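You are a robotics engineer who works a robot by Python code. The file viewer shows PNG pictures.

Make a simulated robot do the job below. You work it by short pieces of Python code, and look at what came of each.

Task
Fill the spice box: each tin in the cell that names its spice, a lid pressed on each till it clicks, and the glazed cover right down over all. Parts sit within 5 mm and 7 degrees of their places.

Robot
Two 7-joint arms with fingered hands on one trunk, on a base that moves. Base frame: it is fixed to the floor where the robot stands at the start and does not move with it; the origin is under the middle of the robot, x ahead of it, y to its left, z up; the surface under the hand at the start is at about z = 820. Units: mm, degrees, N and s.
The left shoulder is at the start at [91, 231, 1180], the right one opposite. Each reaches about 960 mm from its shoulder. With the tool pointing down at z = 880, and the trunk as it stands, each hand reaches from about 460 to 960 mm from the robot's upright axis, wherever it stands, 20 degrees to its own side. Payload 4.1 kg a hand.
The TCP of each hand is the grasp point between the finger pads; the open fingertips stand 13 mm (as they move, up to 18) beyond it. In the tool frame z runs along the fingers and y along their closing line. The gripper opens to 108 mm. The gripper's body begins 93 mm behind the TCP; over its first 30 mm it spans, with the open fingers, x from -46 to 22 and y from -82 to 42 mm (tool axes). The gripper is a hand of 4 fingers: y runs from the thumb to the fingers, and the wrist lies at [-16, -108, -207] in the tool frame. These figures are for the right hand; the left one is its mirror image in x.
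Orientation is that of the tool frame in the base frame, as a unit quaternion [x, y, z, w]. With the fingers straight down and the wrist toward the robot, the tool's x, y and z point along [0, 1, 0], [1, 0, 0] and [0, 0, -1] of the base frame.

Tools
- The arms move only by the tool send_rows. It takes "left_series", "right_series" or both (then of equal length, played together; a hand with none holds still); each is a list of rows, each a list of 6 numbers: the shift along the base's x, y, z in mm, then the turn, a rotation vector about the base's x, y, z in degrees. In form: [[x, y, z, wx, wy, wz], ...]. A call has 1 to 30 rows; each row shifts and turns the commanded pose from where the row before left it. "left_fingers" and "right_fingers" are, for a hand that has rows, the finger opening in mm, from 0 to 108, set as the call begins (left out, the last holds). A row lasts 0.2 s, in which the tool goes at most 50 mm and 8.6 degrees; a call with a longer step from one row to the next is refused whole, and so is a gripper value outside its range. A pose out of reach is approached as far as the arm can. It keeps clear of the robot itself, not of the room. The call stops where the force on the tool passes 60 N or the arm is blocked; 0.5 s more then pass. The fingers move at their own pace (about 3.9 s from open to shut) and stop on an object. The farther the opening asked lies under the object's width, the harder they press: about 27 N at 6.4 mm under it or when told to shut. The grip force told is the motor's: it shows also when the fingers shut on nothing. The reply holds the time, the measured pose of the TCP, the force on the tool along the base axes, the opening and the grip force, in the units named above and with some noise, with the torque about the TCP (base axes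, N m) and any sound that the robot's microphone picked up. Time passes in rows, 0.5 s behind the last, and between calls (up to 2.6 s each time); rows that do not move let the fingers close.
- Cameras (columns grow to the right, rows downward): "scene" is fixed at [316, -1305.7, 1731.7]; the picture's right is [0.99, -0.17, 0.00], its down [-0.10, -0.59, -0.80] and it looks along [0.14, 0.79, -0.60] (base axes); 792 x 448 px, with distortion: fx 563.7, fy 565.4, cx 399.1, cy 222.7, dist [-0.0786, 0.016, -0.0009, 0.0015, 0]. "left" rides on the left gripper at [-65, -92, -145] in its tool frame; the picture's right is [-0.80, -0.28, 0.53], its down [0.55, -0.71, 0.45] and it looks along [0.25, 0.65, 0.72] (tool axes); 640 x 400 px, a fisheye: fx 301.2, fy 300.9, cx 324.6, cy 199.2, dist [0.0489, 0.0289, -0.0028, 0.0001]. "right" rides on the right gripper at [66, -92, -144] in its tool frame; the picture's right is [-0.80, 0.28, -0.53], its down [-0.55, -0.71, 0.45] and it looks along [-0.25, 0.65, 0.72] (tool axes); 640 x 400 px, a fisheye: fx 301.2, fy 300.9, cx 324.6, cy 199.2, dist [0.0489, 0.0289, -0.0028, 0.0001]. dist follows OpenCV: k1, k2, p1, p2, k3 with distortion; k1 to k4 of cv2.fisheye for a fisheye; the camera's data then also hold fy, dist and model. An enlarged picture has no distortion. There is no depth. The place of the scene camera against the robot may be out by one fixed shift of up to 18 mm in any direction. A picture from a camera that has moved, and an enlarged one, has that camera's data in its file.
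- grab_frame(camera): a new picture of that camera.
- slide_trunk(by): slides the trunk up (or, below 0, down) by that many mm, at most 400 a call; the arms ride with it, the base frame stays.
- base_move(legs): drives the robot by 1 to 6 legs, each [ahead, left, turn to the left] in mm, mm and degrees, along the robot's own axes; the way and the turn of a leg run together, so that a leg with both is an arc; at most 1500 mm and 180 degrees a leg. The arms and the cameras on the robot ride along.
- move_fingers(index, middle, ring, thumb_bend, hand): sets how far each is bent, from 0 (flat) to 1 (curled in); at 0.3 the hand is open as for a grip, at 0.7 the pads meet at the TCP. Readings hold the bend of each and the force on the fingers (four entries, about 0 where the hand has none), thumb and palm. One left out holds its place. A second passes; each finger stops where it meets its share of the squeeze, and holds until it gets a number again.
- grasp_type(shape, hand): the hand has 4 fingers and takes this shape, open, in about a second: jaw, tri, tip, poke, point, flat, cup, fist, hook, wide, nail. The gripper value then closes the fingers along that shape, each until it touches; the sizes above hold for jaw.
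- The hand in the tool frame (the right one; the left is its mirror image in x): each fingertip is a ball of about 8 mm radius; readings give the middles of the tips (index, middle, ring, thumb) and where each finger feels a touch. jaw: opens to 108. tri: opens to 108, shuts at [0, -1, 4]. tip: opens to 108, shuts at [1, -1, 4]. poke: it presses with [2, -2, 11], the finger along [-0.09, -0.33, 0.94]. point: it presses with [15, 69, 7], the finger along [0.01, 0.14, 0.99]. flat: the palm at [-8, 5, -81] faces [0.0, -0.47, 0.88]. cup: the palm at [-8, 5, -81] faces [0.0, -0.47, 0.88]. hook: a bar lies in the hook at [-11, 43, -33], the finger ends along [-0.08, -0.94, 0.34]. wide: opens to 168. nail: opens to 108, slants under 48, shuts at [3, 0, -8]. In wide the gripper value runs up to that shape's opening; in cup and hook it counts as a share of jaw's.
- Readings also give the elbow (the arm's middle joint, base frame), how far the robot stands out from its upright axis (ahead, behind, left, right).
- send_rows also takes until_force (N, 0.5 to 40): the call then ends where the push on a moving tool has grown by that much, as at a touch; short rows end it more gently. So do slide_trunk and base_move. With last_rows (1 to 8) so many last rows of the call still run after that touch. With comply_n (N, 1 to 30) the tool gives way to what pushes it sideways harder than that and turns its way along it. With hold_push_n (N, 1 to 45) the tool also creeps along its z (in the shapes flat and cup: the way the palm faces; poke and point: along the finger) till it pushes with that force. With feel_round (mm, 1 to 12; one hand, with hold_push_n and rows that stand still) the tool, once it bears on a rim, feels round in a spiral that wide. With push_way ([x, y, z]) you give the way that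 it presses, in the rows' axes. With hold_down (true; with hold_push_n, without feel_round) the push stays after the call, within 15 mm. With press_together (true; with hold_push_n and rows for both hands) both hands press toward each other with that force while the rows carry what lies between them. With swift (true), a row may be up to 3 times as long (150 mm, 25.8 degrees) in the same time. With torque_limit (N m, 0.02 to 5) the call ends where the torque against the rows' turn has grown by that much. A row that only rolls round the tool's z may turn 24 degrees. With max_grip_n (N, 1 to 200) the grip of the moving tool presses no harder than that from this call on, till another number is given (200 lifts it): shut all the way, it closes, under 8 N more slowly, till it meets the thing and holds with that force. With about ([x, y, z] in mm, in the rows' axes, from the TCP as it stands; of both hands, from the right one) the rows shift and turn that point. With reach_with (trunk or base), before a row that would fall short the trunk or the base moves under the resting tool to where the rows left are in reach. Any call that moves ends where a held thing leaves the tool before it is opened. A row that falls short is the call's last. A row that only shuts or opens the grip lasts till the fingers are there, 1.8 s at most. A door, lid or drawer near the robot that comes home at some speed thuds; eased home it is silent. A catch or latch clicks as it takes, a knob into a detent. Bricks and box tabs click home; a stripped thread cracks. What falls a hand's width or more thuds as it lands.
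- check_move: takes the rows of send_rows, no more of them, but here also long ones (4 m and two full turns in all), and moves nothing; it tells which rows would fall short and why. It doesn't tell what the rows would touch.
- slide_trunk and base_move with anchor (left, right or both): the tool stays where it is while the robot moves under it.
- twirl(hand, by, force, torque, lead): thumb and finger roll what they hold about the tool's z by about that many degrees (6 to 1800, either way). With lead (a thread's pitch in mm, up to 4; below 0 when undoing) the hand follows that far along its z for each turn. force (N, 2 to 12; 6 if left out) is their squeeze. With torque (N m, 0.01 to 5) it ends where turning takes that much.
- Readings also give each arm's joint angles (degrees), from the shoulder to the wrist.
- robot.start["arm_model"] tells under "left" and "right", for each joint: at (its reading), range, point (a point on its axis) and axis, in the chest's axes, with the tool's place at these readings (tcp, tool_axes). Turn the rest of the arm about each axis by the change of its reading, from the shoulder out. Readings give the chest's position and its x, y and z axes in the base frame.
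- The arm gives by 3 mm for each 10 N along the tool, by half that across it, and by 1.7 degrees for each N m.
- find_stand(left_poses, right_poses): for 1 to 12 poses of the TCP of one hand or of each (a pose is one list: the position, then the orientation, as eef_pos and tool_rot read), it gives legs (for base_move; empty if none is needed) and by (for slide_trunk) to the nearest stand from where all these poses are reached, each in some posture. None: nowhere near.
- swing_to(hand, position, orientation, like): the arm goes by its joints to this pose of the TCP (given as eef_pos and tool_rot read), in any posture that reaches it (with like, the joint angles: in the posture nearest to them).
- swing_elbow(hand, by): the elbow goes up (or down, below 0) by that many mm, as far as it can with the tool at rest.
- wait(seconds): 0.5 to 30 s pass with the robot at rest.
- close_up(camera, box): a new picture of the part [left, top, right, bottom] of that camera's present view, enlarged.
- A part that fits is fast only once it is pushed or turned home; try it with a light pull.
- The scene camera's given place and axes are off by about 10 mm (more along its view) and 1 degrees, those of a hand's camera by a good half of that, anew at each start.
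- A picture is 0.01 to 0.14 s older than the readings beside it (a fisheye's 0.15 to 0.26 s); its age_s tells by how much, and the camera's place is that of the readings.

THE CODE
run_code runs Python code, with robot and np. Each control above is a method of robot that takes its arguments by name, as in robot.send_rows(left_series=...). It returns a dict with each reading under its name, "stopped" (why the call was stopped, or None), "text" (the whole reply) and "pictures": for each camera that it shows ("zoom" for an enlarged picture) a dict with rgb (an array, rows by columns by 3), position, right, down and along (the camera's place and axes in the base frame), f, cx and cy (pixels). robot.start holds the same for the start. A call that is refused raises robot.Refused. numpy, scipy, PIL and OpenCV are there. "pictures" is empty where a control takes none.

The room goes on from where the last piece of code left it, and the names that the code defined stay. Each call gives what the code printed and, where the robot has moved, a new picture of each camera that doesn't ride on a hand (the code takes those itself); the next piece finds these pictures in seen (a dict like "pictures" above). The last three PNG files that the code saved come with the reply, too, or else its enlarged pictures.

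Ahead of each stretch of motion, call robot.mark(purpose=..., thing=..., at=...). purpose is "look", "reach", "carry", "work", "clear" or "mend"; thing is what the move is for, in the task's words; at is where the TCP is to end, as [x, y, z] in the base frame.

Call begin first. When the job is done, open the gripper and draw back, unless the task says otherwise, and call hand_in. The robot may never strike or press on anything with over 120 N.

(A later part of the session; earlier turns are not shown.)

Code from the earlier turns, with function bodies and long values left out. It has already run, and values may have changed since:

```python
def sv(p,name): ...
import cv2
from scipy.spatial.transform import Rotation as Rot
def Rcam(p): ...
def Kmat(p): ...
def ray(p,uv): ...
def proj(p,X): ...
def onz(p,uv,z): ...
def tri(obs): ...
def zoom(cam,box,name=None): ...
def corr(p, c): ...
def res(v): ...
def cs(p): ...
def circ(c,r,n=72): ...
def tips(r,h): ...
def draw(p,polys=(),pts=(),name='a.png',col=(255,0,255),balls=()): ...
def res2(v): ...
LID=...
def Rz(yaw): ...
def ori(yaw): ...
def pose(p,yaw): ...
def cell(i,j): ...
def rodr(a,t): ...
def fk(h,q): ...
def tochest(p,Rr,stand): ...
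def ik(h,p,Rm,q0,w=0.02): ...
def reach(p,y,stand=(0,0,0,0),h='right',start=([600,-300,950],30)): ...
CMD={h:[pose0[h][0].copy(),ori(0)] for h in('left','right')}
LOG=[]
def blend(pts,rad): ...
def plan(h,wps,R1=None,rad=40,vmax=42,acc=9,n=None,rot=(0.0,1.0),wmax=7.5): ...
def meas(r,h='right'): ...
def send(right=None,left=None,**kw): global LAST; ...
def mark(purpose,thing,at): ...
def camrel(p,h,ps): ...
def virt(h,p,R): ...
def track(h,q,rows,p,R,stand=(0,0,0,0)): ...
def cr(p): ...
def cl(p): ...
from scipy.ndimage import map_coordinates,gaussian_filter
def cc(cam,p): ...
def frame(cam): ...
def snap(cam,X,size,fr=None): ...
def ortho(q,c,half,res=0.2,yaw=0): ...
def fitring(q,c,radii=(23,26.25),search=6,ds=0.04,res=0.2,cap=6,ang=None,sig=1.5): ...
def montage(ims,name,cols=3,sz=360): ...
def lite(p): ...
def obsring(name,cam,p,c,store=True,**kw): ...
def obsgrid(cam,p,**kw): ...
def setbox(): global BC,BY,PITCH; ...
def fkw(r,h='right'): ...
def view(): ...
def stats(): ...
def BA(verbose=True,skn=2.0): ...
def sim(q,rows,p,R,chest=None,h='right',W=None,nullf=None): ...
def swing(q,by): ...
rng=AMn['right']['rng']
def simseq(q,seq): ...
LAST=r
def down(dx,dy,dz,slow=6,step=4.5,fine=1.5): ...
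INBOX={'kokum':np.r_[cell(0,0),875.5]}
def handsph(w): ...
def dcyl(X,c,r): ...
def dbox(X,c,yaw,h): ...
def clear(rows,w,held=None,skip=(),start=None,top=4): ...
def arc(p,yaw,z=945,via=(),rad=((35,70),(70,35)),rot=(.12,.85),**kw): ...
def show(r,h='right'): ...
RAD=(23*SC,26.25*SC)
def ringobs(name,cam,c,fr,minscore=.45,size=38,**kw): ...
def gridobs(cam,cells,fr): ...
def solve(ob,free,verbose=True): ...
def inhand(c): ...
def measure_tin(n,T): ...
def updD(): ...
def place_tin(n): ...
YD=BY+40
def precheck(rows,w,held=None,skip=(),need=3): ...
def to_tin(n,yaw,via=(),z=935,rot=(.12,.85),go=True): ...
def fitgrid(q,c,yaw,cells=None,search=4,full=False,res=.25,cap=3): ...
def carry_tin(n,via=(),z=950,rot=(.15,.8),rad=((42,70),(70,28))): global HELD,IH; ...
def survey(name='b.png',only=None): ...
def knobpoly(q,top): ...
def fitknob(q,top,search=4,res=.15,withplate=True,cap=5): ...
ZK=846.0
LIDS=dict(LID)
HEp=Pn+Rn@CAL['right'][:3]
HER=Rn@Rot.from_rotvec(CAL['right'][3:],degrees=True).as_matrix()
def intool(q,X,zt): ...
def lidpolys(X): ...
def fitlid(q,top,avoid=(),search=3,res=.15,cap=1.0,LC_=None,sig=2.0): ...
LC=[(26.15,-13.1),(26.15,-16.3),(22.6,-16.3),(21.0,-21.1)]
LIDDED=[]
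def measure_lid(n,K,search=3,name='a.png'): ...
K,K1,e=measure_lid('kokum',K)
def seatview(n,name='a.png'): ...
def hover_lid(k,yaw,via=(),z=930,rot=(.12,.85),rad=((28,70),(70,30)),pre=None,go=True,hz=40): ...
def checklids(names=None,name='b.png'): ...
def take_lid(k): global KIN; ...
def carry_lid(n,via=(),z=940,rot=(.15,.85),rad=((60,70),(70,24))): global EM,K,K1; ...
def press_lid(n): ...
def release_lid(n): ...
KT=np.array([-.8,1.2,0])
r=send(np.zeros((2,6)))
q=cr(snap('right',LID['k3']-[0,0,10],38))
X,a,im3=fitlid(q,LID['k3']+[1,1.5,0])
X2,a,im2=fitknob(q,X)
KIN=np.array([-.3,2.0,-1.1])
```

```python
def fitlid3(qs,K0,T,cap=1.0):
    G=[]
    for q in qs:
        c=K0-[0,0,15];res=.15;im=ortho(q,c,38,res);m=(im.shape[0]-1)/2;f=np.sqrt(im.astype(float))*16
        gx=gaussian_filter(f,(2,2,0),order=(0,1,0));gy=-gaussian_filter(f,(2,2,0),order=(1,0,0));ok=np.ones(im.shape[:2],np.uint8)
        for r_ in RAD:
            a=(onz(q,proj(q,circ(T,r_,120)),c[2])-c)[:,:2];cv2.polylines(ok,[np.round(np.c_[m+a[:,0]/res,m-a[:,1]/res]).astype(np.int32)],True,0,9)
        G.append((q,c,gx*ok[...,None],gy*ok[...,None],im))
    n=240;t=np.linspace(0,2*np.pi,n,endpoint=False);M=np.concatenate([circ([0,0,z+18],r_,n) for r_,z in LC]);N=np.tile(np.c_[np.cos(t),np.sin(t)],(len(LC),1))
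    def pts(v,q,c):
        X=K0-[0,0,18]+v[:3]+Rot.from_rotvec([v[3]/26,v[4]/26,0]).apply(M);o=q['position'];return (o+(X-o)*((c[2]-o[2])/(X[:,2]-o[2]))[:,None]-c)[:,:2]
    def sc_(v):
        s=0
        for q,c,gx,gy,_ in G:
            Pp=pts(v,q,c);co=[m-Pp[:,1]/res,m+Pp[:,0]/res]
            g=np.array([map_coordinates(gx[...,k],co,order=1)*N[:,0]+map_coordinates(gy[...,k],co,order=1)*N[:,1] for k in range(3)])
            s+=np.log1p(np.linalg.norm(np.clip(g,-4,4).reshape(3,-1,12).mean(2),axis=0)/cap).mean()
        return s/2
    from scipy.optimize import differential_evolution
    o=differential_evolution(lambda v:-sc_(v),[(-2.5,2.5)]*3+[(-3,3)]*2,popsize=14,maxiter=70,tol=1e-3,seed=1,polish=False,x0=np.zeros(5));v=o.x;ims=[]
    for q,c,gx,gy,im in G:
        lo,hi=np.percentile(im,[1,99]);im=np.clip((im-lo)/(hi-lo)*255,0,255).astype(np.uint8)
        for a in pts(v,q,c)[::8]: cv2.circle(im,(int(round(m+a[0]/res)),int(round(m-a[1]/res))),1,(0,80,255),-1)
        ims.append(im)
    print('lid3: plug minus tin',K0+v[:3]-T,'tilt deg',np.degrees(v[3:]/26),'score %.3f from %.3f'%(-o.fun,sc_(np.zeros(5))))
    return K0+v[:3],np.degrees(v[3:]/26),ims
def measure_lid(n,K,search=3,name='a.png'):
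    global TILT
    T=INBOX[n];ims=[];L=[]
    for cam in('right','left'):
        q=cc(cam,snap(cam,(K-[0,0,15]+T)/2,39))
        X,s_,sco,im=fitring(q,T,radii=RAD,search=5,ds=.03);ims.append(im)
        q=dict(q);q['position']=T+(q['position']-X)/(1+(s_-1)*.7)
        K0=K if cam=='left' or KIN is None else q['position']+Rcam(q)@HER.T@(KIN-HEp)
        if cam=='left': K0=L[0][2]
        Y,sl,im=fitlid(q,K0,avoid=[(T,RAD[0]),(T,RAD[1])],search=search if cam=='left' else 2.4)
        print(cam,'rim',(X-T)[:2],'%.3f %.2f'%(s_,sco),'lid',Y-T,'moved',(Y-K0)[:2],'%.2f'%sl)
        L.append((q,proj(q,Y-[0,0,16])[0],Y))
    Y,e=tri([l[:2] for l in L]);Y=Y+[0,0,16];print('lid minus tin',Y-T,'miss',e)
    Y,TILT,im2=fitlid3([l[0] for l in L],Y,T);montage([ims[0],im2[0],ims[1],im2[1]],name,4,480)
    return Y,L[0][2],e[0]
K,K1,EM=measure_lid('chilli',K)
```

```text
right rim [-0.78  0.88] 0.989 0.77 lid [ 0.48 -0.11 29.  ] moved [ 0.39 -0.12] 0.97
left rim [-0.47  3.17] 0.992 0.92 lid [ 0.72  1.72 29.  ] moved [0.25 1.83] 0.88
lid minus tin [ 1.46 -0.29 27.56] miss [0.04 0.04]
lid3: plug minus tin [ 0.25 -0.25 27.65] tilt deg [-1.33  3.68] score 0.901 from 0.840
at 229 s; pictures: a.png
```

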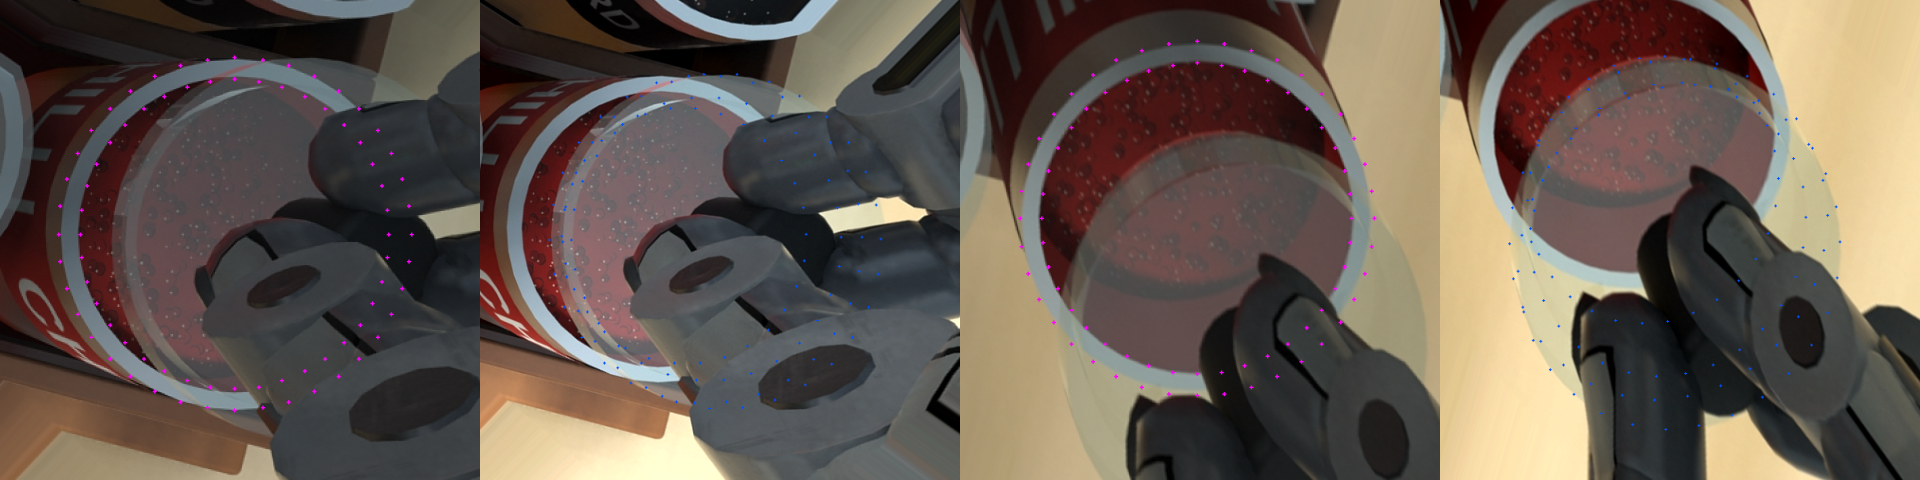

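```python
def press_lid(n):
    w=np.r_[-TILT*.8,0] if np.linalg.norm(TILT)>2 else np.zeros(3)
    dx,dy=(INBOX[n]-K-np.cross(np.radians(w),[0,0,-17]))[:2];dz=K[2]-INBOX[n][2]-16.3;zm=meas(LAST)[0][2]
    assert np.hypot(dx,dy)<5 and EM<.8 and 6<dz<16 and np.linalg.norm(TILT)<7
    mark('work','lid for the %s tin'%n,np.r_[CMD['right'][0][:2]+[dx,dy],889])
    rows=down(dx,dy,dz+5,slow=7.5,fine=1.25)
    rows[0,2],rows[1,2]=-1,-2;rows[0,3:]=w*.6;rows[1,3:]=w*.4;rows=np.r_[rows[:2],[[0,0,-1.5,0,0,0]],rows[2:]]
    r=send(rows,until_force=4);CMD['right'][0][2]=meas(r)[0][2]-0.7
    went=zm-meas(r)[0][2];print('went %.1f expected %.1f'%(went,dz));seatview(n)
    assert abs(went-dz)<2.8,'not seated'
    heard=r.get('heard')
    r=send(np.zeros((5,6)),hold_push_n=20);heard=heard or r.get('heard')
    CMD['right'][0][:2]+=CMD['right'][1].apply([0,0,11])[:2]
    assert heard and 'snap' in str(heard),'no snap'
    release_lid(n)
def take_lid(k):
    global KIN
    q=cr(snap('right',LID[k]-[0,0,10],38));X,a,im=fitknob(q,LID[k],search=7);hz=meas(LAST)[0][2]-ZK
    kt=intool(q,X,hz);print('knob',X-LID[k],round(a,2),'in tool',kt);montage([im],'c.png')
    assert a>.6 and np.linalg.norm((kt-KT)[:2])<6,'lid moved?'
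    dv=CMD['right'][1].apply(np.r_[(kt-KT)[:2],0])*.8
    r=send(down(dv[0],dv[1],hz+4,slow=7,step=5,fine=1.2),until_force=1.5)
    CMD['right'][0][2]=meas(r)[0][2]-1.0
    assert abs(meas(r)[0][2]-845)<3.5,'height?'
    grip_lid(k,[im])
def grip_lid(k,ims=[]):
    global KIN
    q=cr(snap('right',LID[k]-[0,0,5],40));X,a,im2=fitknob(q,LID[k],search=7);kt=intool(q,X,-1.1);print('knob',X-LID[k],round(a,2),'in tool',kt);montage(ims+[im2],'c.png')
    assert a>.6 and np.linalg.norm((kt-KT)[:2])<3.5,'lid moved?'
    r=send(np.zeros((1,6)),right_fingers=0,max_grip_n=12)
    if r['right_finger forces'][4]<3: r=send(np.zeros((3,6)))
    print(r['right_fingertips'],r['right_finger forces']);LIDS.pop(k)
    q=cr(snap('right',LID[k]-[0,0,10],38));X,a,im3=fitlid(q,X);KIN=intool(q,X,-1.1);print('held',KIN,round(a,2));montage(ims+[im2,im3],'c.png')
    assert 1<r['right_gripper_width']<15 and r['right_finger forces'][4]>3
press_lid('chilli')
hover_lid('k5',58,via=[(700,-400)],hz=45,z=935)
checklids();take_lid('k5');carry_lid('dal',via=[(700,-400)],z=945,rad=((40,70),(70,24)))
```

```text
t 231.2 pos [621.6  29.8 891.3] d [-1.78  1.97  6.35] F [-0.7, -0.3, 0.9] w 7.8 grip 11.9 stopped stopped in row 9 (right hand): the force on the tool changed by as much as was asked; the commanded pose now lies on the row's line, as far along as the tool got
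    {'right_touch': [[4.4, 7.3, 3.4], [-5.9, 6.4, 4.0], None, [-0.8, -2.1, 3.0]]}
went 12.5 expected 11.4
t 232.7 pos [622.3  31.2 889.9] d [-1.08  3.37 -0.7 ] F [-2.3, -2.5, 20.5] w 9.1 grip 12.5 stopped None
    {'right_mean force': [-1.66, -2.5, 15.5], 'right_touch': [[3.7, 5.7, 3.1], [-5.7, 7.9, 4.9], None, [2.0, -8.9, 6.5]], 'heard': 'snap'}
t 233.8 pos [623.1  31.8 890.2] d [-0.85  3.77 -9.4 ] F [1.9, 1.2, 4.5] w 24.7 grip 0.1 stopped None
    {'right_touch': [None, None, None, [4.6, -20.3, 12.1]]}
22 rows; every row is in reach ; clear [(11.1, 'mustard'), (15.5, 'cumin'), (16.8, 'cover'), (26.0, 'on_cumin')] ; elbow z 1107; margin 24 j4 [ 56.  76. -65.  64. 130. -62. -71.]
t 239.1 pos [ 637.8 -547.8  891.1] d [-2.7   3.87  0.8 ] F [0.3, 0.4, 0.0] w 27.1 grip 0.1 stopped None
lid on chilli knob minus rim [-0.04  0.14 16.58] miss 0.0 tin in cell [-0.77 -2.11]
knob [0.38 1.23 0.  ] 1.34 in tool [-1.53  1.92 45.1 ]
t 242.7 pos [ 639.7 -549.   844.7] d [-1.59  2.48  3.5 ] F [-0.3, 0.6, 0.8] w 27.1 grip 0.1 stopped stopped in row 16 (right hand): the force on the tool changed by as much as was asked; the commanded pose now lies on the row's line, as far along as the tool got
knob [-0.04  0.26  0.  ] 1.11 in tool [-0.78  1.13 -1.1 ]
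t 244.8 pos [ 640.1 -548.7  846.1] d [-1.19  2.78  2.4 ] F [0.0, 0.7, 2.6] w 6.8 grip 11.7 stopped None
    {'right_mean force': [-0.07, -0.02, 1.3], 'right_touch': [[4.5, 8.3, 7.1], [-4.3, 6.5, 3.6], None, [0.4, -4.5, 3.8]]}
[[9.3, 9.9, 4.9], [-8.9, 12.1, 2.8], [-26.9, -6.7, -64.8], [0.6, -9.7, 3.3]] [8.1, 4.4, 0.0, 0.1, 9.6, 0.0]
held [-1.02  2.99 -1.1 ] 0.59
24 rows; every row is in reach ; clear [(9.2, 'kokum'), (12.7, 'cover'), (13.4, 'salt'), (14.8, 'rose')] ; elbow z 1123; margin 15 j4 [ 80.  27. -85. 121.  40. -80.  91.]
t 250.8 pos [520.8 121.4 902.7] d [-0.88  4.19  1.4 ] F [0.1, -0.2, 1.0] w 6.9 grip 11.7 stopped None
    {'right_touch': [[5.2, 6.8, 3.9], [-6.0, 7.9, 5.0], None, [1.7, -3.5, 3.7]]}
[4.3, 5.3, 0.0, 0.1, 9.4, 0.0] [79.9, 26.5, -83.3, 121.6, 40.4, -82.0, 90.4]
right rim [-1.39 -0.4 ] 0.992 0.72 lid [ 0.96  1.47 29.2 ] moved [-0.21  0.41] 0.98
left rim [0.48 1.59] 0.993 0.89 lid [ 0.7   1.31 29.2 ] moved [-0.26 -0.17] 1.02
lid minus tin [ 0.71  1.54 29.48] miss [0.05 0.05]
lid3: plug minus tin [ 0.62  1.63 29.53] tilt deg [-0.23  0.99] score 0.956 from 0.930
at 251 s; pictures: scene, b.png, c.png, a.png
```

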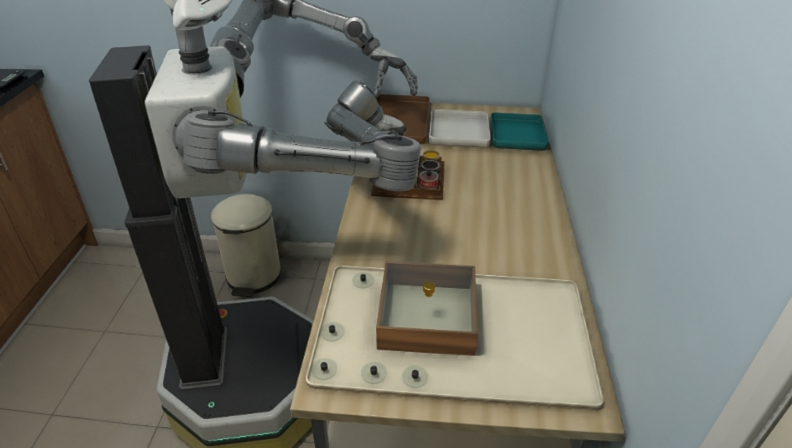

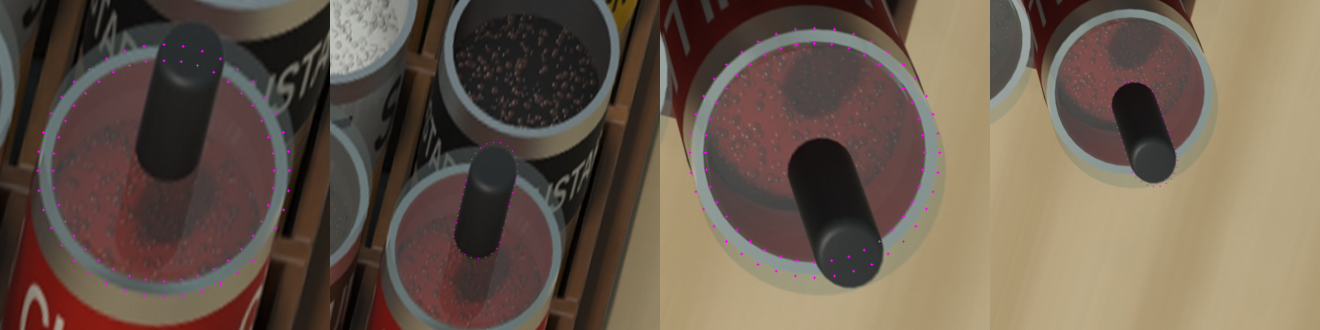

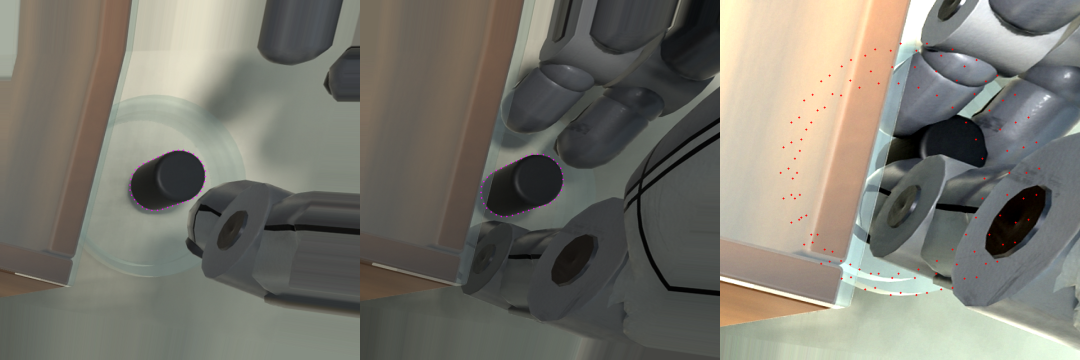

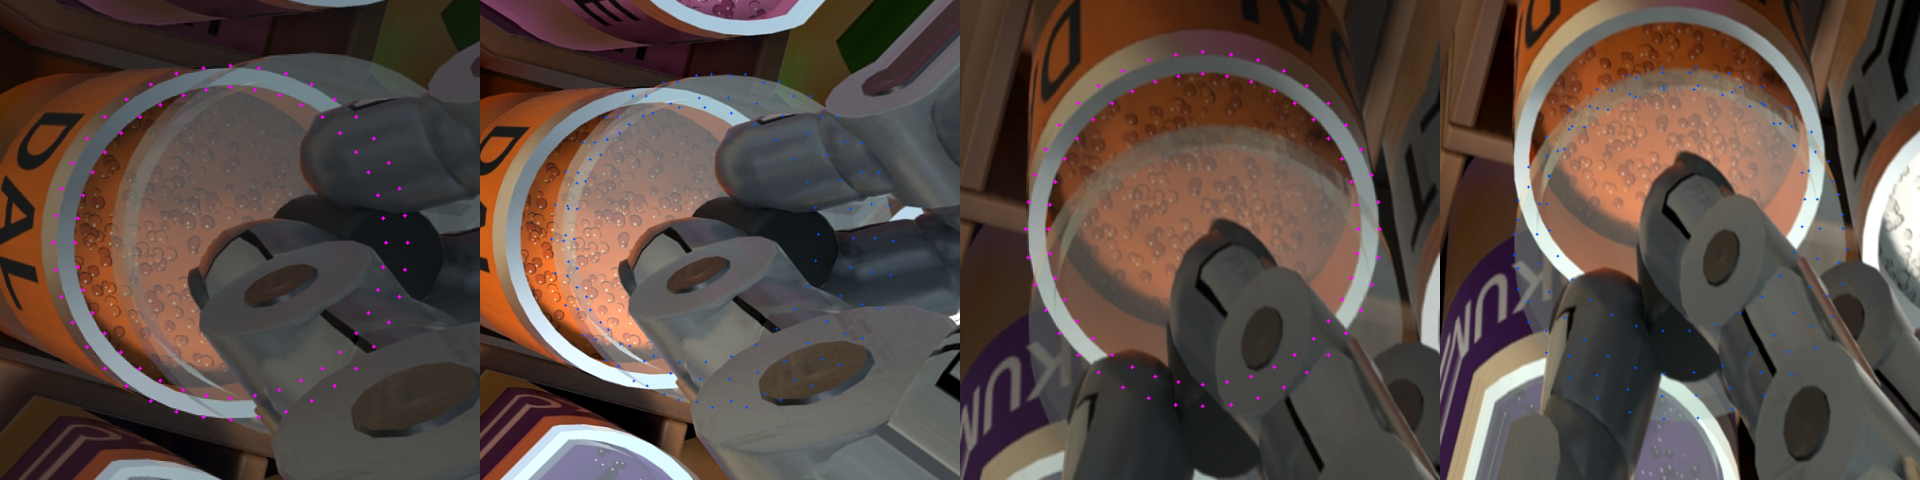

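```python
press_lid('dal')
def simround(q,k,yaw,n0,n1,via,rot_out,rot_back,z=935):
    keep=list(CMD['right']);CMD['right']=[np.r_[INBOX[n0][:2],889],ori(YD)];out=[]
    for p,y,vv,rot,zz,held in((np.r_[LID[k][:2],845],yaw,via,rot_out,z,None),(np.r_[INBOX[n1][:2],902],YD,via[::-1],rot_back,z+5,(19,26.5))):
        rows=arc(p,y,via=vv,z=zz,rad=((30,70),(70,28)),rot=rot);s_=sim(q,rows,*CMD['right']);q=s_[-1,:7]
        mg=np.minimum(s_[:,:7]-rng[:,0],rng[:,1]-s_[:,:7]).min(0);c=clear(rows,26,held,skip=[k]+list(INBOX)+['on_'+x for x in INBOX]+['box'],top=1)
        out.append('%d rows m%d j%d |j6|%d step%d ez%d %s'%(len(rows),mg.min(),mg.argmin()+1,np.abs(s_[:,5]).min(),np.abs(np.diff(s_[:,:7],axis=0)).max(),s_[:,9].min(),c))
        CMD['right']=[p,ori(y)]
    CMD['right']=keep;print(k,yaw,via,out);return q
q=LAST['right_joint angles']
for y in(10,25,35): simround(q,'k4',y,'dal','salt',[(620,-440)],(.12,.85),(.15,.85))
for y in(25,35): simround(q,'k4',y,'dal','salt',[(575,-330)],(.12,.85),(.15,.85),z=950)
for y in(30,45,110): simround(q,'k6',y,'salt','mustard',[(600,-500)],(.12,.85),(.15,.85),z=945)
for y in(30,45,110): simround(q,'k6',y,'salt','mustard',[(540,-230)],(.1,.6),(.4,.9))
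for y in(60,80): simround(q,'k7',y,'mustard','rose',[(540,-220)],(.1,.55),(.45,.9))
for y in(75,90): simround(q,'k8',y,'rose','cardamom',[(540,-200)],(.1,.6),(.4,.9))
for y in(85,100): simround(q,'k9',y,'cardamom','turmeric',[(540,-170)],(.1,.7),(.3,.9),z=925)
```

```text
t 253.0 pos [519.8 118.1 890.7] d [-1.26  2.53  7.63] F [-0.7, 0.5, 0.8] w 6.9 grip 11.8 stopped stopped in row 8 (right hand): the force on the tool changed by as much as was asked; the commanded pose now lies on the row's line, as far along as the tool got
    {'right_touch': [[4.8, 6.2, 3.3], [-7.2, 8.0, 4.8], None, [-0.1, -3.7, 2.9]]}
went 12.0 expected 13.2
t 254.5 pos [519.6 118.4 889.3] d [-1.46  2.83 -0.7 ] F [-0.2, -1.4, 19.6] w 8.0 grip 12.1 stopped None
    {'right_mean force': [-1.12, -1.0, 15.35], 'right_touch': [[5.4, 7.2, 6.7], [-6.0, 8.2, 5.8], None, [2.8, -9.9, 8.3]], 'heard': 'snap'}
t 255.6 pos [519.9 117.2 889.6] d [-1.16  1.63 -9.4 ] F [-0.7, 0.4, 1.3] w 27.5 grip 0.1 stopped None
    {'right_touch': [[7.3, 21.0, 11.8], [-15.1, 20.3, 11.9], None, None]}
k4 10 [(620, -440)] ["26 rows m9 j4 |j6|11 step11 ez1108 [(21.9, 'coverknob')]", "26 rows m14 j4 |j6|12 step10 ez1117 [(17.8, 'coverknob')]"]
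k4 25 [(620, -440)] ["26 rows m9 j4 |j6|24 step11 ez1108 [(13.8, 'cover')]", "26 rows m15 j4 |j6|25 step10 ez1120 [(13.8, 'cover')]"]
k4 35 [(620, -440)] ["26 rows m9 j4 |j6|34 step12 ez1108 [(8.3, 'cover')]", "26 rows m15 j4 |j6|34 step11 ez1123 [(8.3, 'cover')]"]
k4 25 [(575, -330)] ["26 rows m6 j4 |j6|24 step13 ez1108 [(13.8, 'cover')]", "26 rows m10 j4 |j6|25 step12 ez1116 [(13.8, 'cover')]"]
k4 35 [(575, -330)] ["26 rows m7 j4 |j6|33 step13 ez1108 [(8.3, 'cover')]", "26 rows m10 j4 |j6|33 step13 ez1119 [(8.3, 'cover')]"]
k6 30 [(600, -500)] ["27 rows m13 j4 |j6|24 step11 ez1116 [(8.2, 'cover')]", "27 rows m19 j4 |j6|25 step10 ez1124 [(8.2, 'cover')]"]
k6 45 [(600, -500)] ["27 rows m10 j5 |j6|36 step13 ez1116 [(1.5, 'cover')]", "27 rows m10 j5 |j6|37 step12 ez1128 [(1.5, 'cover')]"]
k6 110 [(600, -500)] ["27 rows m16 j4 |j6|40 step19 ez1116 [(12.0, 'cover')]", "27 rows m22 j4 |j6|40 step18 ez1145 [(12.0, 'cover')]"]
k6 30 [(540, -230)] ["25 rows m3 j4 |j6|24 step16 ez1116 [(8.2, 'cover')]", "25 rows m3 j4 |j6|24 step16 ez1117 [(8.2, 'cover')]"]
k6 45 [(540, -230)] ["25 rows m5 j4 |j6|30 step14 ez1116 [(1.5, 'cover')]", "25 rows m6 j4 |j6|31 step14 ez1125 [(1.5, 'cover')]"]
k6 110 [(540, -230)] ["27 rows m13 j4 |j6|38 step20 ez1116 [(12.0, 'cover')]", "27 rows m17 j4 |j6|38 step19 ez1145 [(12.0, 'cover')]"]
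k7 60 [(540, -220)] ["26 rows m6 j4 |j6|33 step16 ez1123 [(28.9, 'cover')]", "27 rows m5 j4 |j6|34 step16 ez1117 [(27.4, 'cover')]"]
k7 80 [(540, -220)] ["26 rows m11 j4 |j6|37 step18 ez1123 [(28.9, 'cover')]", "27 rows m9 j4 |j6|37 step18 ez1123 [(27.4, 'cover')]"]
k8 75 [(540, -200)] ["25 rows m7 j4 |j6|36 step17 ez1109 [(30.1, 'cover')]", "25 rows m8 j4 |j6|37 step16 ez1125 [(27.4, 'cover')]"]
k8 90 [(540, -200)] ["25 rows m10 j4 |j6|39 step19 ez1109 [(29.9, 'cover')]", "25 rows m12 j4 |j6|38 step18 ez1131 [(27.4, 'cover')]"]
k9 85 [(540, -170)] ["20 rows m6 j4 |j6|35 step18 ez1116 [(11.5, 'cover')]", "20 rows m6 j4 |j6|35 step17 ez1138 [(11.9, 'cover')]"]
k9 100 [(540, -170)] ["22 rows m10 j4 |j6|38 step18 ez1116 [(14.6, 'cover')]", "22 rows m10 j4 |j6|38 step17 ez1142 [(15.0, 'cover')]"]
at 256 s; pictures: scene, a.png
```

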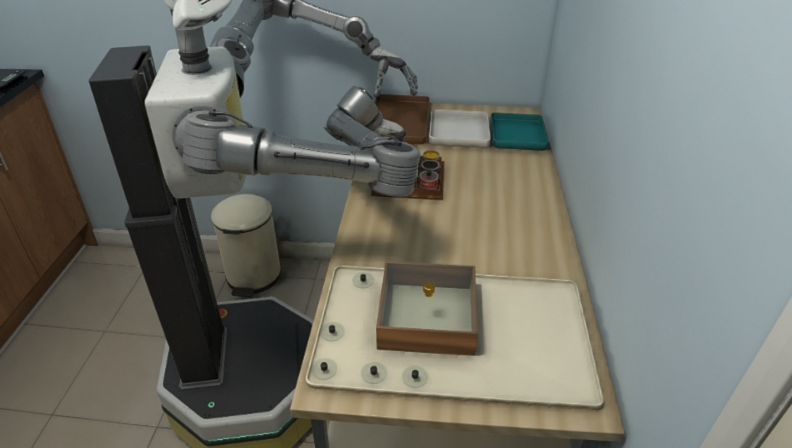

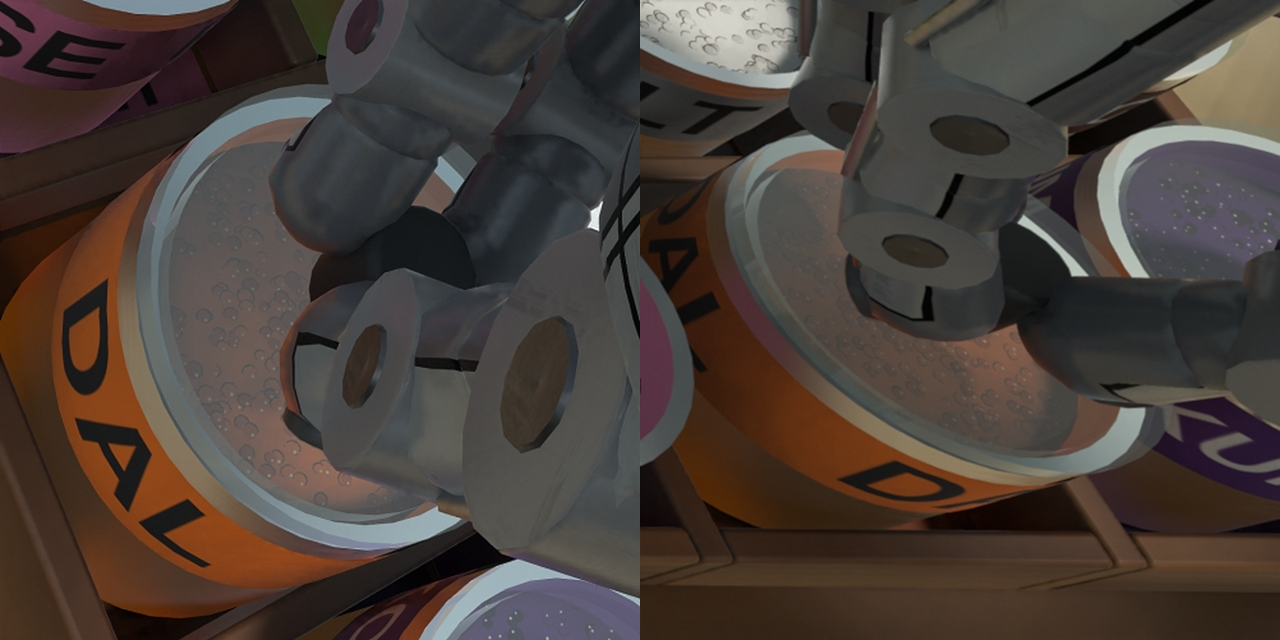

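```python
hover_lid('k4',20,via=[(620,-440)],hz=45,z=935)
checklids(LIDDED[-2:]);o_,im=gridobs('scene',[(0,0),(1,0),(2,0)],frame('scene'))
take_lid('k4');carry_lid('salt',via=[(620,-440)],z=942,rad=((30,70),(70,24)))
```

```text
26 rows; every row is in reach ; clear [(9.7, 'salt'), (13.3, 'kokum'), (14.6, 'rose'), (17.1, 'cover')] ; elbow z 1108; margin 9 j4 [ 58. 109. -92. 105. 131. -20. -41.]
t 261.9 pos [ 456.6 -616.8  890.9] d [-0.97  2.57  0.6 ] F [0.4, 0.8, 0.4] w 26.6 grip 0.0 stopped None
lid on chilli knob minus rim [-0.05  0.14 16.58] miss 0.0 tin in cell [-0.74 -2.07]
lid on dal knob minus rim [ 0.01 -0.1  16.5 ] miss 0.0 tin in cell [ 0.23 -0.92]
grid [-0.21 -3.53  0.64 -0.16] score 1.31
knob [0.96 1.73 0.  ] 1.32 in tool [ 0.69  1.16 44.9 ]
t 265.6 pos [ 456.7 -615.6  844.3] d [-0.43  2.66  2.9 ] F [0.0, 0.1, 0.0] w 26.6 grip 0.0 stopped stopped in row 16 (right hand): the force on the tool changed by as much as was asked; the commanded pose now lies on the row's line, as far along as the tool got
knob [1.5  1.33 0.  ] 1.27 in tool [-2.11  1.14 -1.1 ]
t 267.3 pos [ 456.5 -615.6  844.1] d [-0.63  2.66  0.8 ] F [-0.1, -0.5, 0.1] w 5.7 grip 8.8 stopped None
    {'right_mean force': [0.09, -0.02, 1.05], 'right_touch': [[3.6, 3.6, 2.4], [-6.8, 6.9, 3.8], None, [-0.6, -7.4, 4.4]]}
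[[8.4, 3.8, 2.7], [-9.0, 10.4, 4.2], [-26.9, -6.9, -65.6], [-0.1, -12.5, 2.6]] [3.8, 7.4, 0.0, 0.1, 9.3, 0.1]
held [-2.36  0.36 -1.1 ] 1.06
26 rows; every row is in reach ; clear [(9.1, 'dal'), (11.0, 'cardamom'), (11.0, 'cumin'), (13.6, 'mustard')] ; elbow z 1109; margin 15 j4 [ 78.  29. -80. 113.  42. -76.  81.]
t 273.7 pos [583.3 105.1 902.6] d [1.41 0.86 1.3 ] F [0.0, 0.1, 0.4] w 5.6 grip 9.0 stopped None
    {'right_touch': [[3.3, 1.5, 3.4], [-6.4, 4.0, 4.3], None, [-1.5, -7.3, 3.7]]}
[2.7, 7.8, 0.1, 0.0, 6.9, 0.0] [77.5, 28.4, -79.5, 113.8, 41.7, -77.2, 80.7]
right rim [ 0.28 -1.6 ] 0.986 0.60 lid [ 0.68 -1.65 29.94] moved [-0.89 -0.59] 0.93
left rim [-1.48  2.36] 0.984 0.74 lid [ 1.   -0.81 29.94] moved [0.31 0.85] 0.93
lid minus tin [ 1.29 -1.78 29.06] miss [0.02 0.02]
lid3: plug minus tin [ 1.12 -1.57 29.12] tilt deg [0.39 0.27] score 0.883 from 0.861
at 274 s; pictures: scene, b.png, c.png, a.png
```

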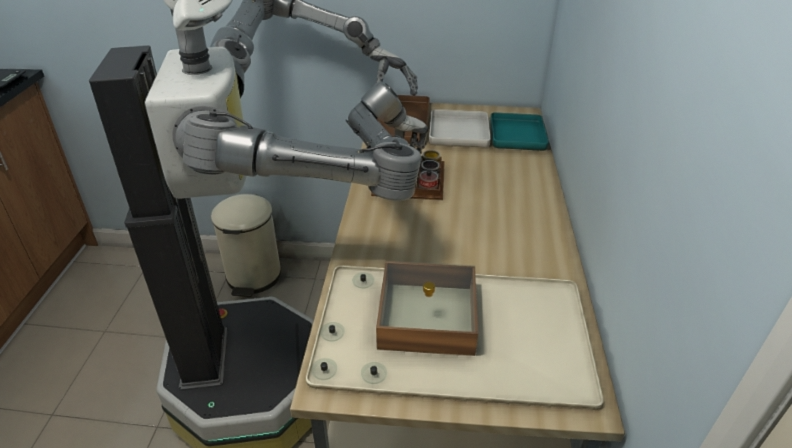

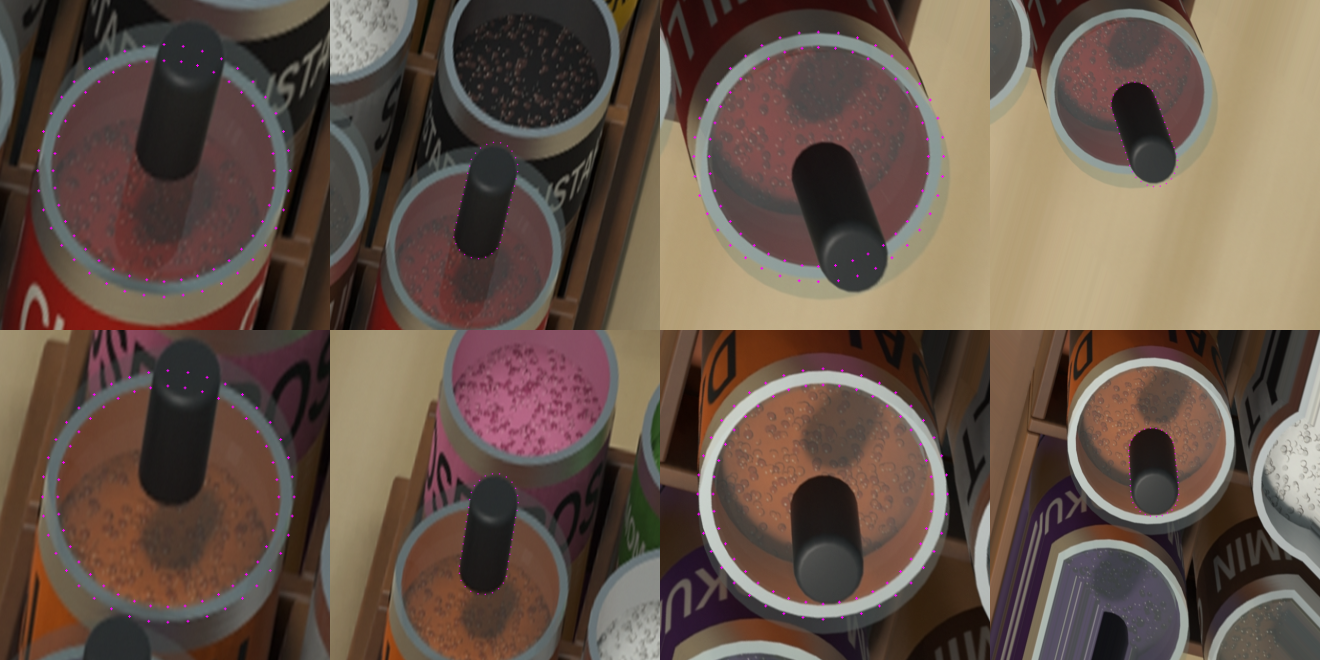

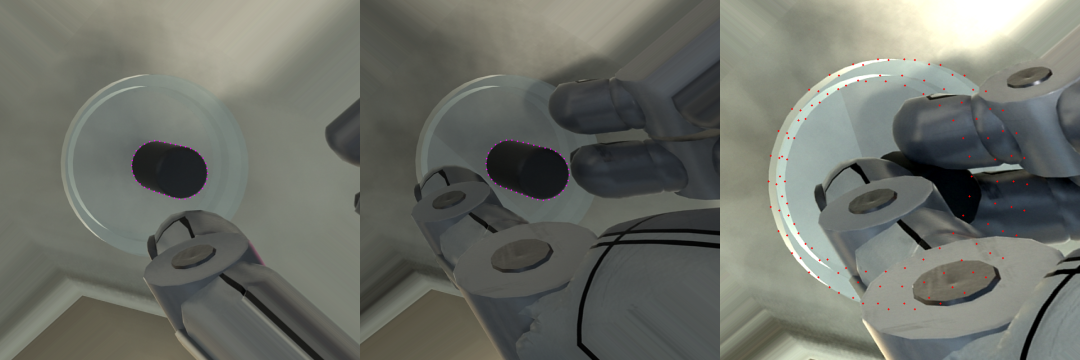

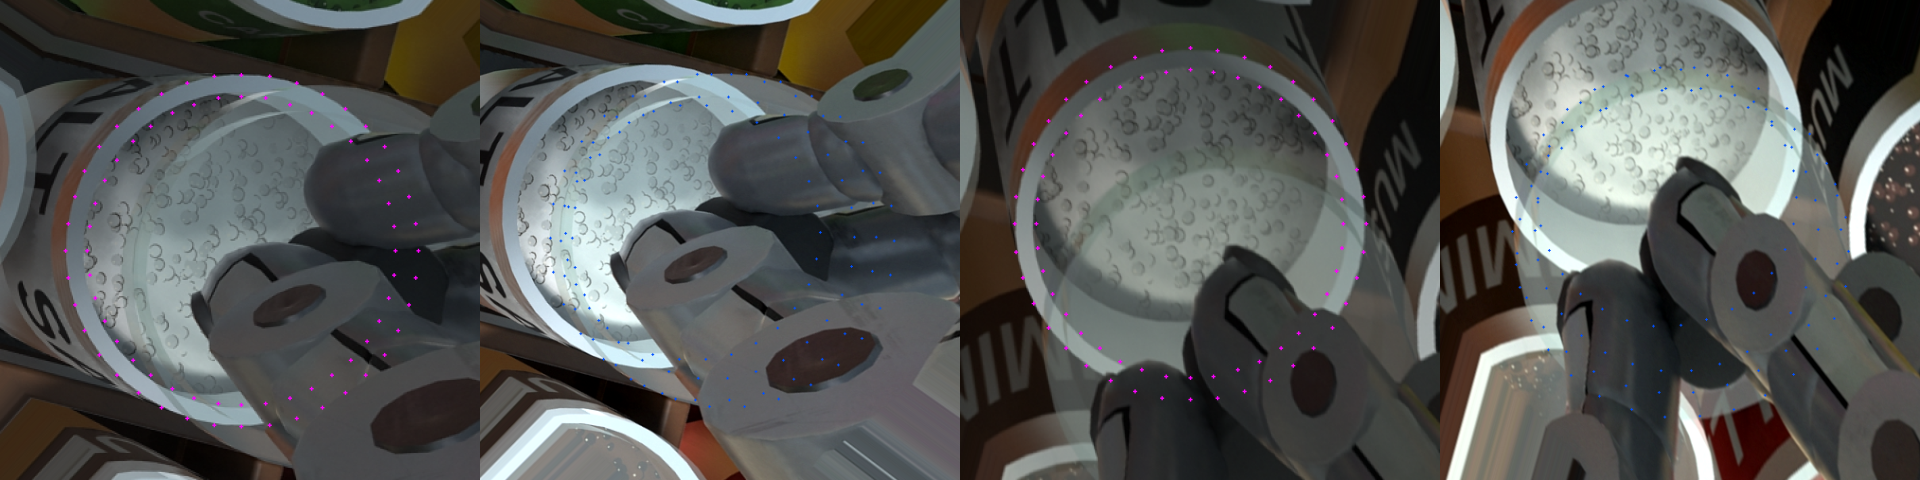

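```python
press_lid('salt');KT=np.array([-.5,1.2,0])
hover_lid('k6',20,via=[(610,-520)],hz=45,z=945)
checklids()
take_lid('k6');carry_lid('mustard',via=[(610,-520)],z=950,rad=((35,70),(70,28)))
```

```text
t 276.1 pos [580.8 107.4 891.9] d [0.02 1.59 8.42] F [0.2, 0.1, 0.4] w 3.7 grip 12.1 stopped stopped in row 9 (right hand): the force on the tool changed by as much as was asked; the commanded pose now lies on the row's line, as far along as the tool got
    {'right_touch': [[3.8, 1.9, 4.5], [-5.5, 6.4, 4.3], None, [-0.9, -7.0, 3.8]]}
went 10.7 expected 12.8
t 277.6 pos [579.4 108.9 888.8] d [-1.38  3.09 -2.4 ] F [-0.8, -2.7, 20.6] w 6.2 grip 12.8 stopped None
    {'right_mean force': [-0.62, -1.12, 15.66], 'right_touch': [[4.0, 2.0, 3.1], [-7.1, 5.6, 7.0], None, [2.4, -12.7, 8.4]], 'heard': 'snap'}
t 278.7 pos [578.9 108.2 889.4] d [ -1.88   2.39 -10.8 ] F [0.3, 0.2, 0.9] w 26.4 grip 0.0 stopped None
    {'right_touch': [None, [-12.8, 17.9, 12.3], None, None]}
28 rows; every row is in reach ; clear [(8.2, 'cardamom'), (11.6, 'mustard'), (13.7, 'dal'), (14.6, 'cover')] ; elbow z 1101; margin 13 j4 [ 57. 118. -97. 117. 131. -14. -44.]
t 285.2 pos [ 377.7 -596.   891.6] d [-1.4   1.29  1.3 ] F [0.0, 0.1, -0.4] w 27.9 grip 0.0 stopped None
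lid on salt knob minus rim [ 0.06  0.05 16.48] miss 0.0 tin in cell [-0.71  1.16]
knob [0.29 2.11 0.  ] 1.09 in tool [ 0.68  2.64 45.6 ]
t 288.6 pos [ 378.6 -593.4  844.8] d [-1.26  2.61  4.1 ] F [-0.2, 0.0, 1.0] w 27.9 grip 0.0 stopped stopped in row 14 (right hand): the force on the tool changed by as much as was asked; the commanded pose now lies on the row's line, as far along as the tool got
    {'right_touch': [[9.9, 20.8, 12.6], None, None, None]}
knob [0.56 1.06 0.  ] 1.11 in tool [-1.62  0.9  -1.1 ]
t 290.7 pos [ 378.3 -593.4  845. ] d [-1.56  2.61  1.2 ] F [-0.3, 0.1, 1.6] w 0.8 grip 8.5 stopped None
    {'right_mean force': [-0.26, -0.02, 2.12], 'right_touch': [None, [-7.1, 9.4, 4.9], None, [2.2, -3.4, 3.8]]}
[[8.8, 0.8, 3.5], [-9.8, 13.6, 4.5], [-26.5, -6.9, -65.5], [0.4, -8.1, 2.9]] [0.1, 8.0, 0.0, 0.0, 10.9, 0.1]
held [-1.15  3.93 -1.1 ] 0.84
Traceback (most recent call last):
  File "code64", line 5, in <module>
    take_lid('k6');carry_lid('mustard',via=[(610,-520)],z=950,rad=((35,70),(70,28)))
    ~~~~~~~~^^^^^^
  File "code61", line 26, in take_lid
    grip_lid(k,[im])
    ~~~~~~~~^^^^^^^^
  File "code61", line 35, in grip_lid
    assert 1<r['right_gripper_width']<15 and r['right_finger forces'][4]>3
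           ^^^^^^^^^^^^^^^^^^^^^^^^^^^^^^^^^^^^^^^^^^^^^^^^^^^^^^^^^^^^^^^
AssertionError
at 291 s; pictures: scene, a.png, b.png, c.png
```

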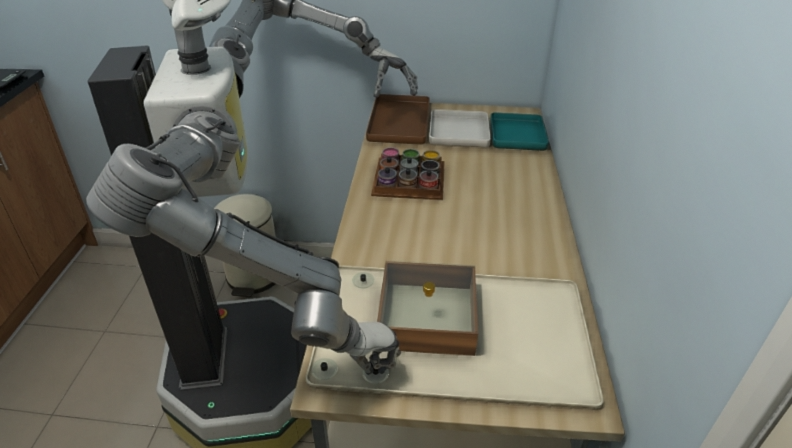

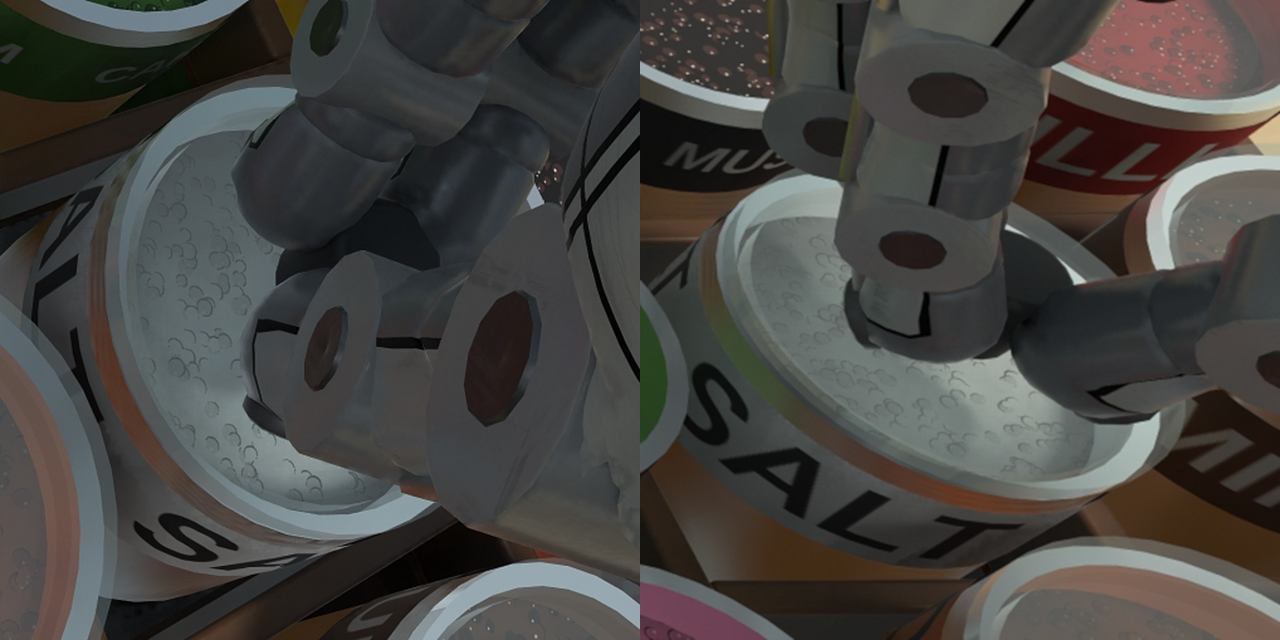

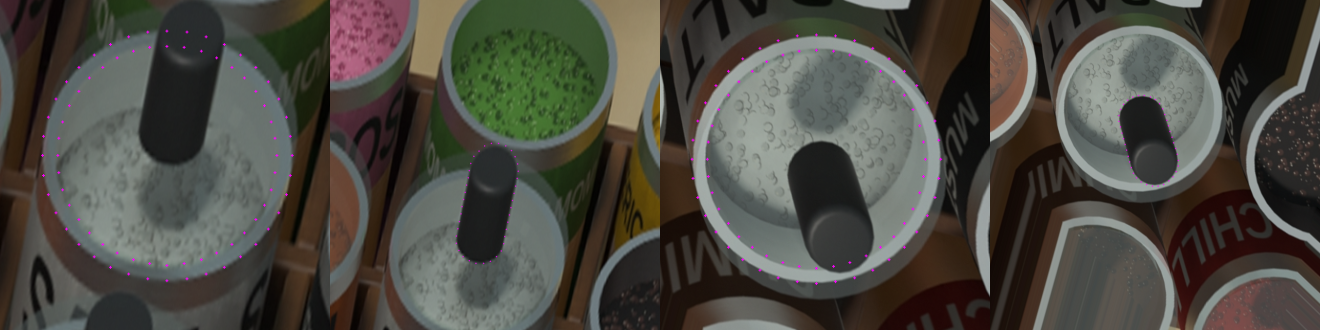

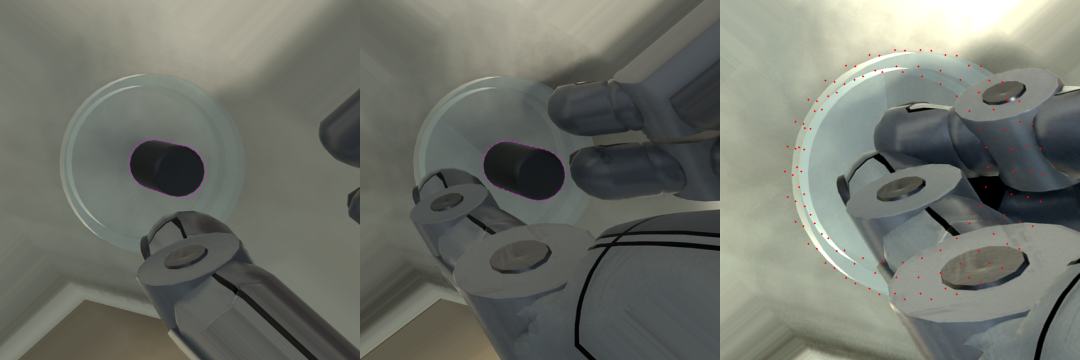

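```python
q=cr(snap('right',LID['k6']-[0,0,10],42));X0=q['position']+Rcam(q)@HER.T@(np.array([-4.5,3,-1.1])-HEp);X,a,im3=fitlid(q,X0);KIN=intool(q,X,-1.1);print(KIN,a)
q2=cs(snap('scene',LID['k6']-[0,0,5],40));X2,a,im2=fitlid(q2,np.r_[X[:2],ZK]);print(X2-X,a)
montage([im3,im2,q2['rgb']],'a.png',3,620)
```

```text
[-1.97  4.91 -1.1 ] 0.9953988076423121
[-1.39 -0.69  0.92] 0.9225071547778414
at 291 s; pictures: a.png
```

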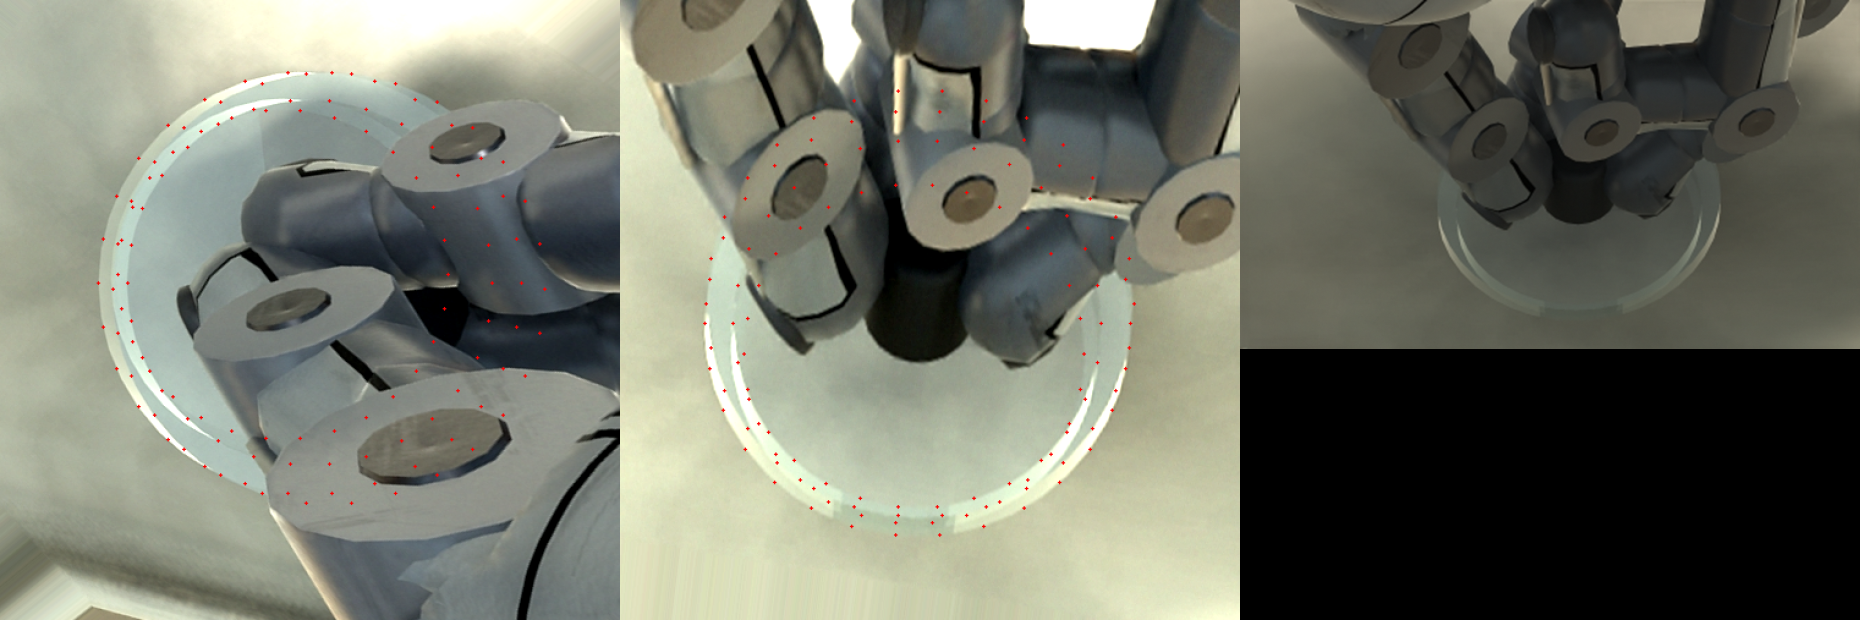

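```python
KIN=np.array([-2.2,4.0,-1.1]);DB=np.array([-1.8,2.2,1.7])
carry_lid('mustard',via=[(610,-520)],z=950,rad=((35,70),(70,28)))
```

```text
27 rows; every row is in reach ; clear [(7.4, 'salt'), (8.7, 'chilli'), (12.0, 'turmeric'), (16.5, 'cover')] ; elbow z 1110; margin 19 j4 [ 77.  30. -79. 105.  45. -70.  73.]
t 297.4 pos [636.8  89.1 900.9] d [-1.48  1.96  0.6 ] F [-0.4, -0.6, 0.0] w 0.2 grip 8.8 stopped None
    {'right_touch': [[4.7, 2.1, 2.5], [-5.7, 10.5, 5.3], None, [2.6, -2.8, 4.8]]}
[11.2, 9.6, 0.1, 0.1, 8.7, 0.0] [76.5, 29.4, -77.6, 105.9, 43.8, -71.7, 73.0]
right rim [-0.34  0.15] 0.995 0.81 lid [-0.06  0.69 27.05] moved [0.49 1.04] 1.01
left rim [-1.83  1.75] 0.994 0.89 lid [ 0.12  0.57 27.05] moved [ 0.18 -0.12] 0.94
lid minus tin [ 0.02  0.68 27.08] miss [0.08 0.08]
lid3: plug minus tin [-0.51  1.17 26.49] tilt deg [2.74 2.66] score 0.961 from 0.908
at 297 s; pictures: scene, a.png
```

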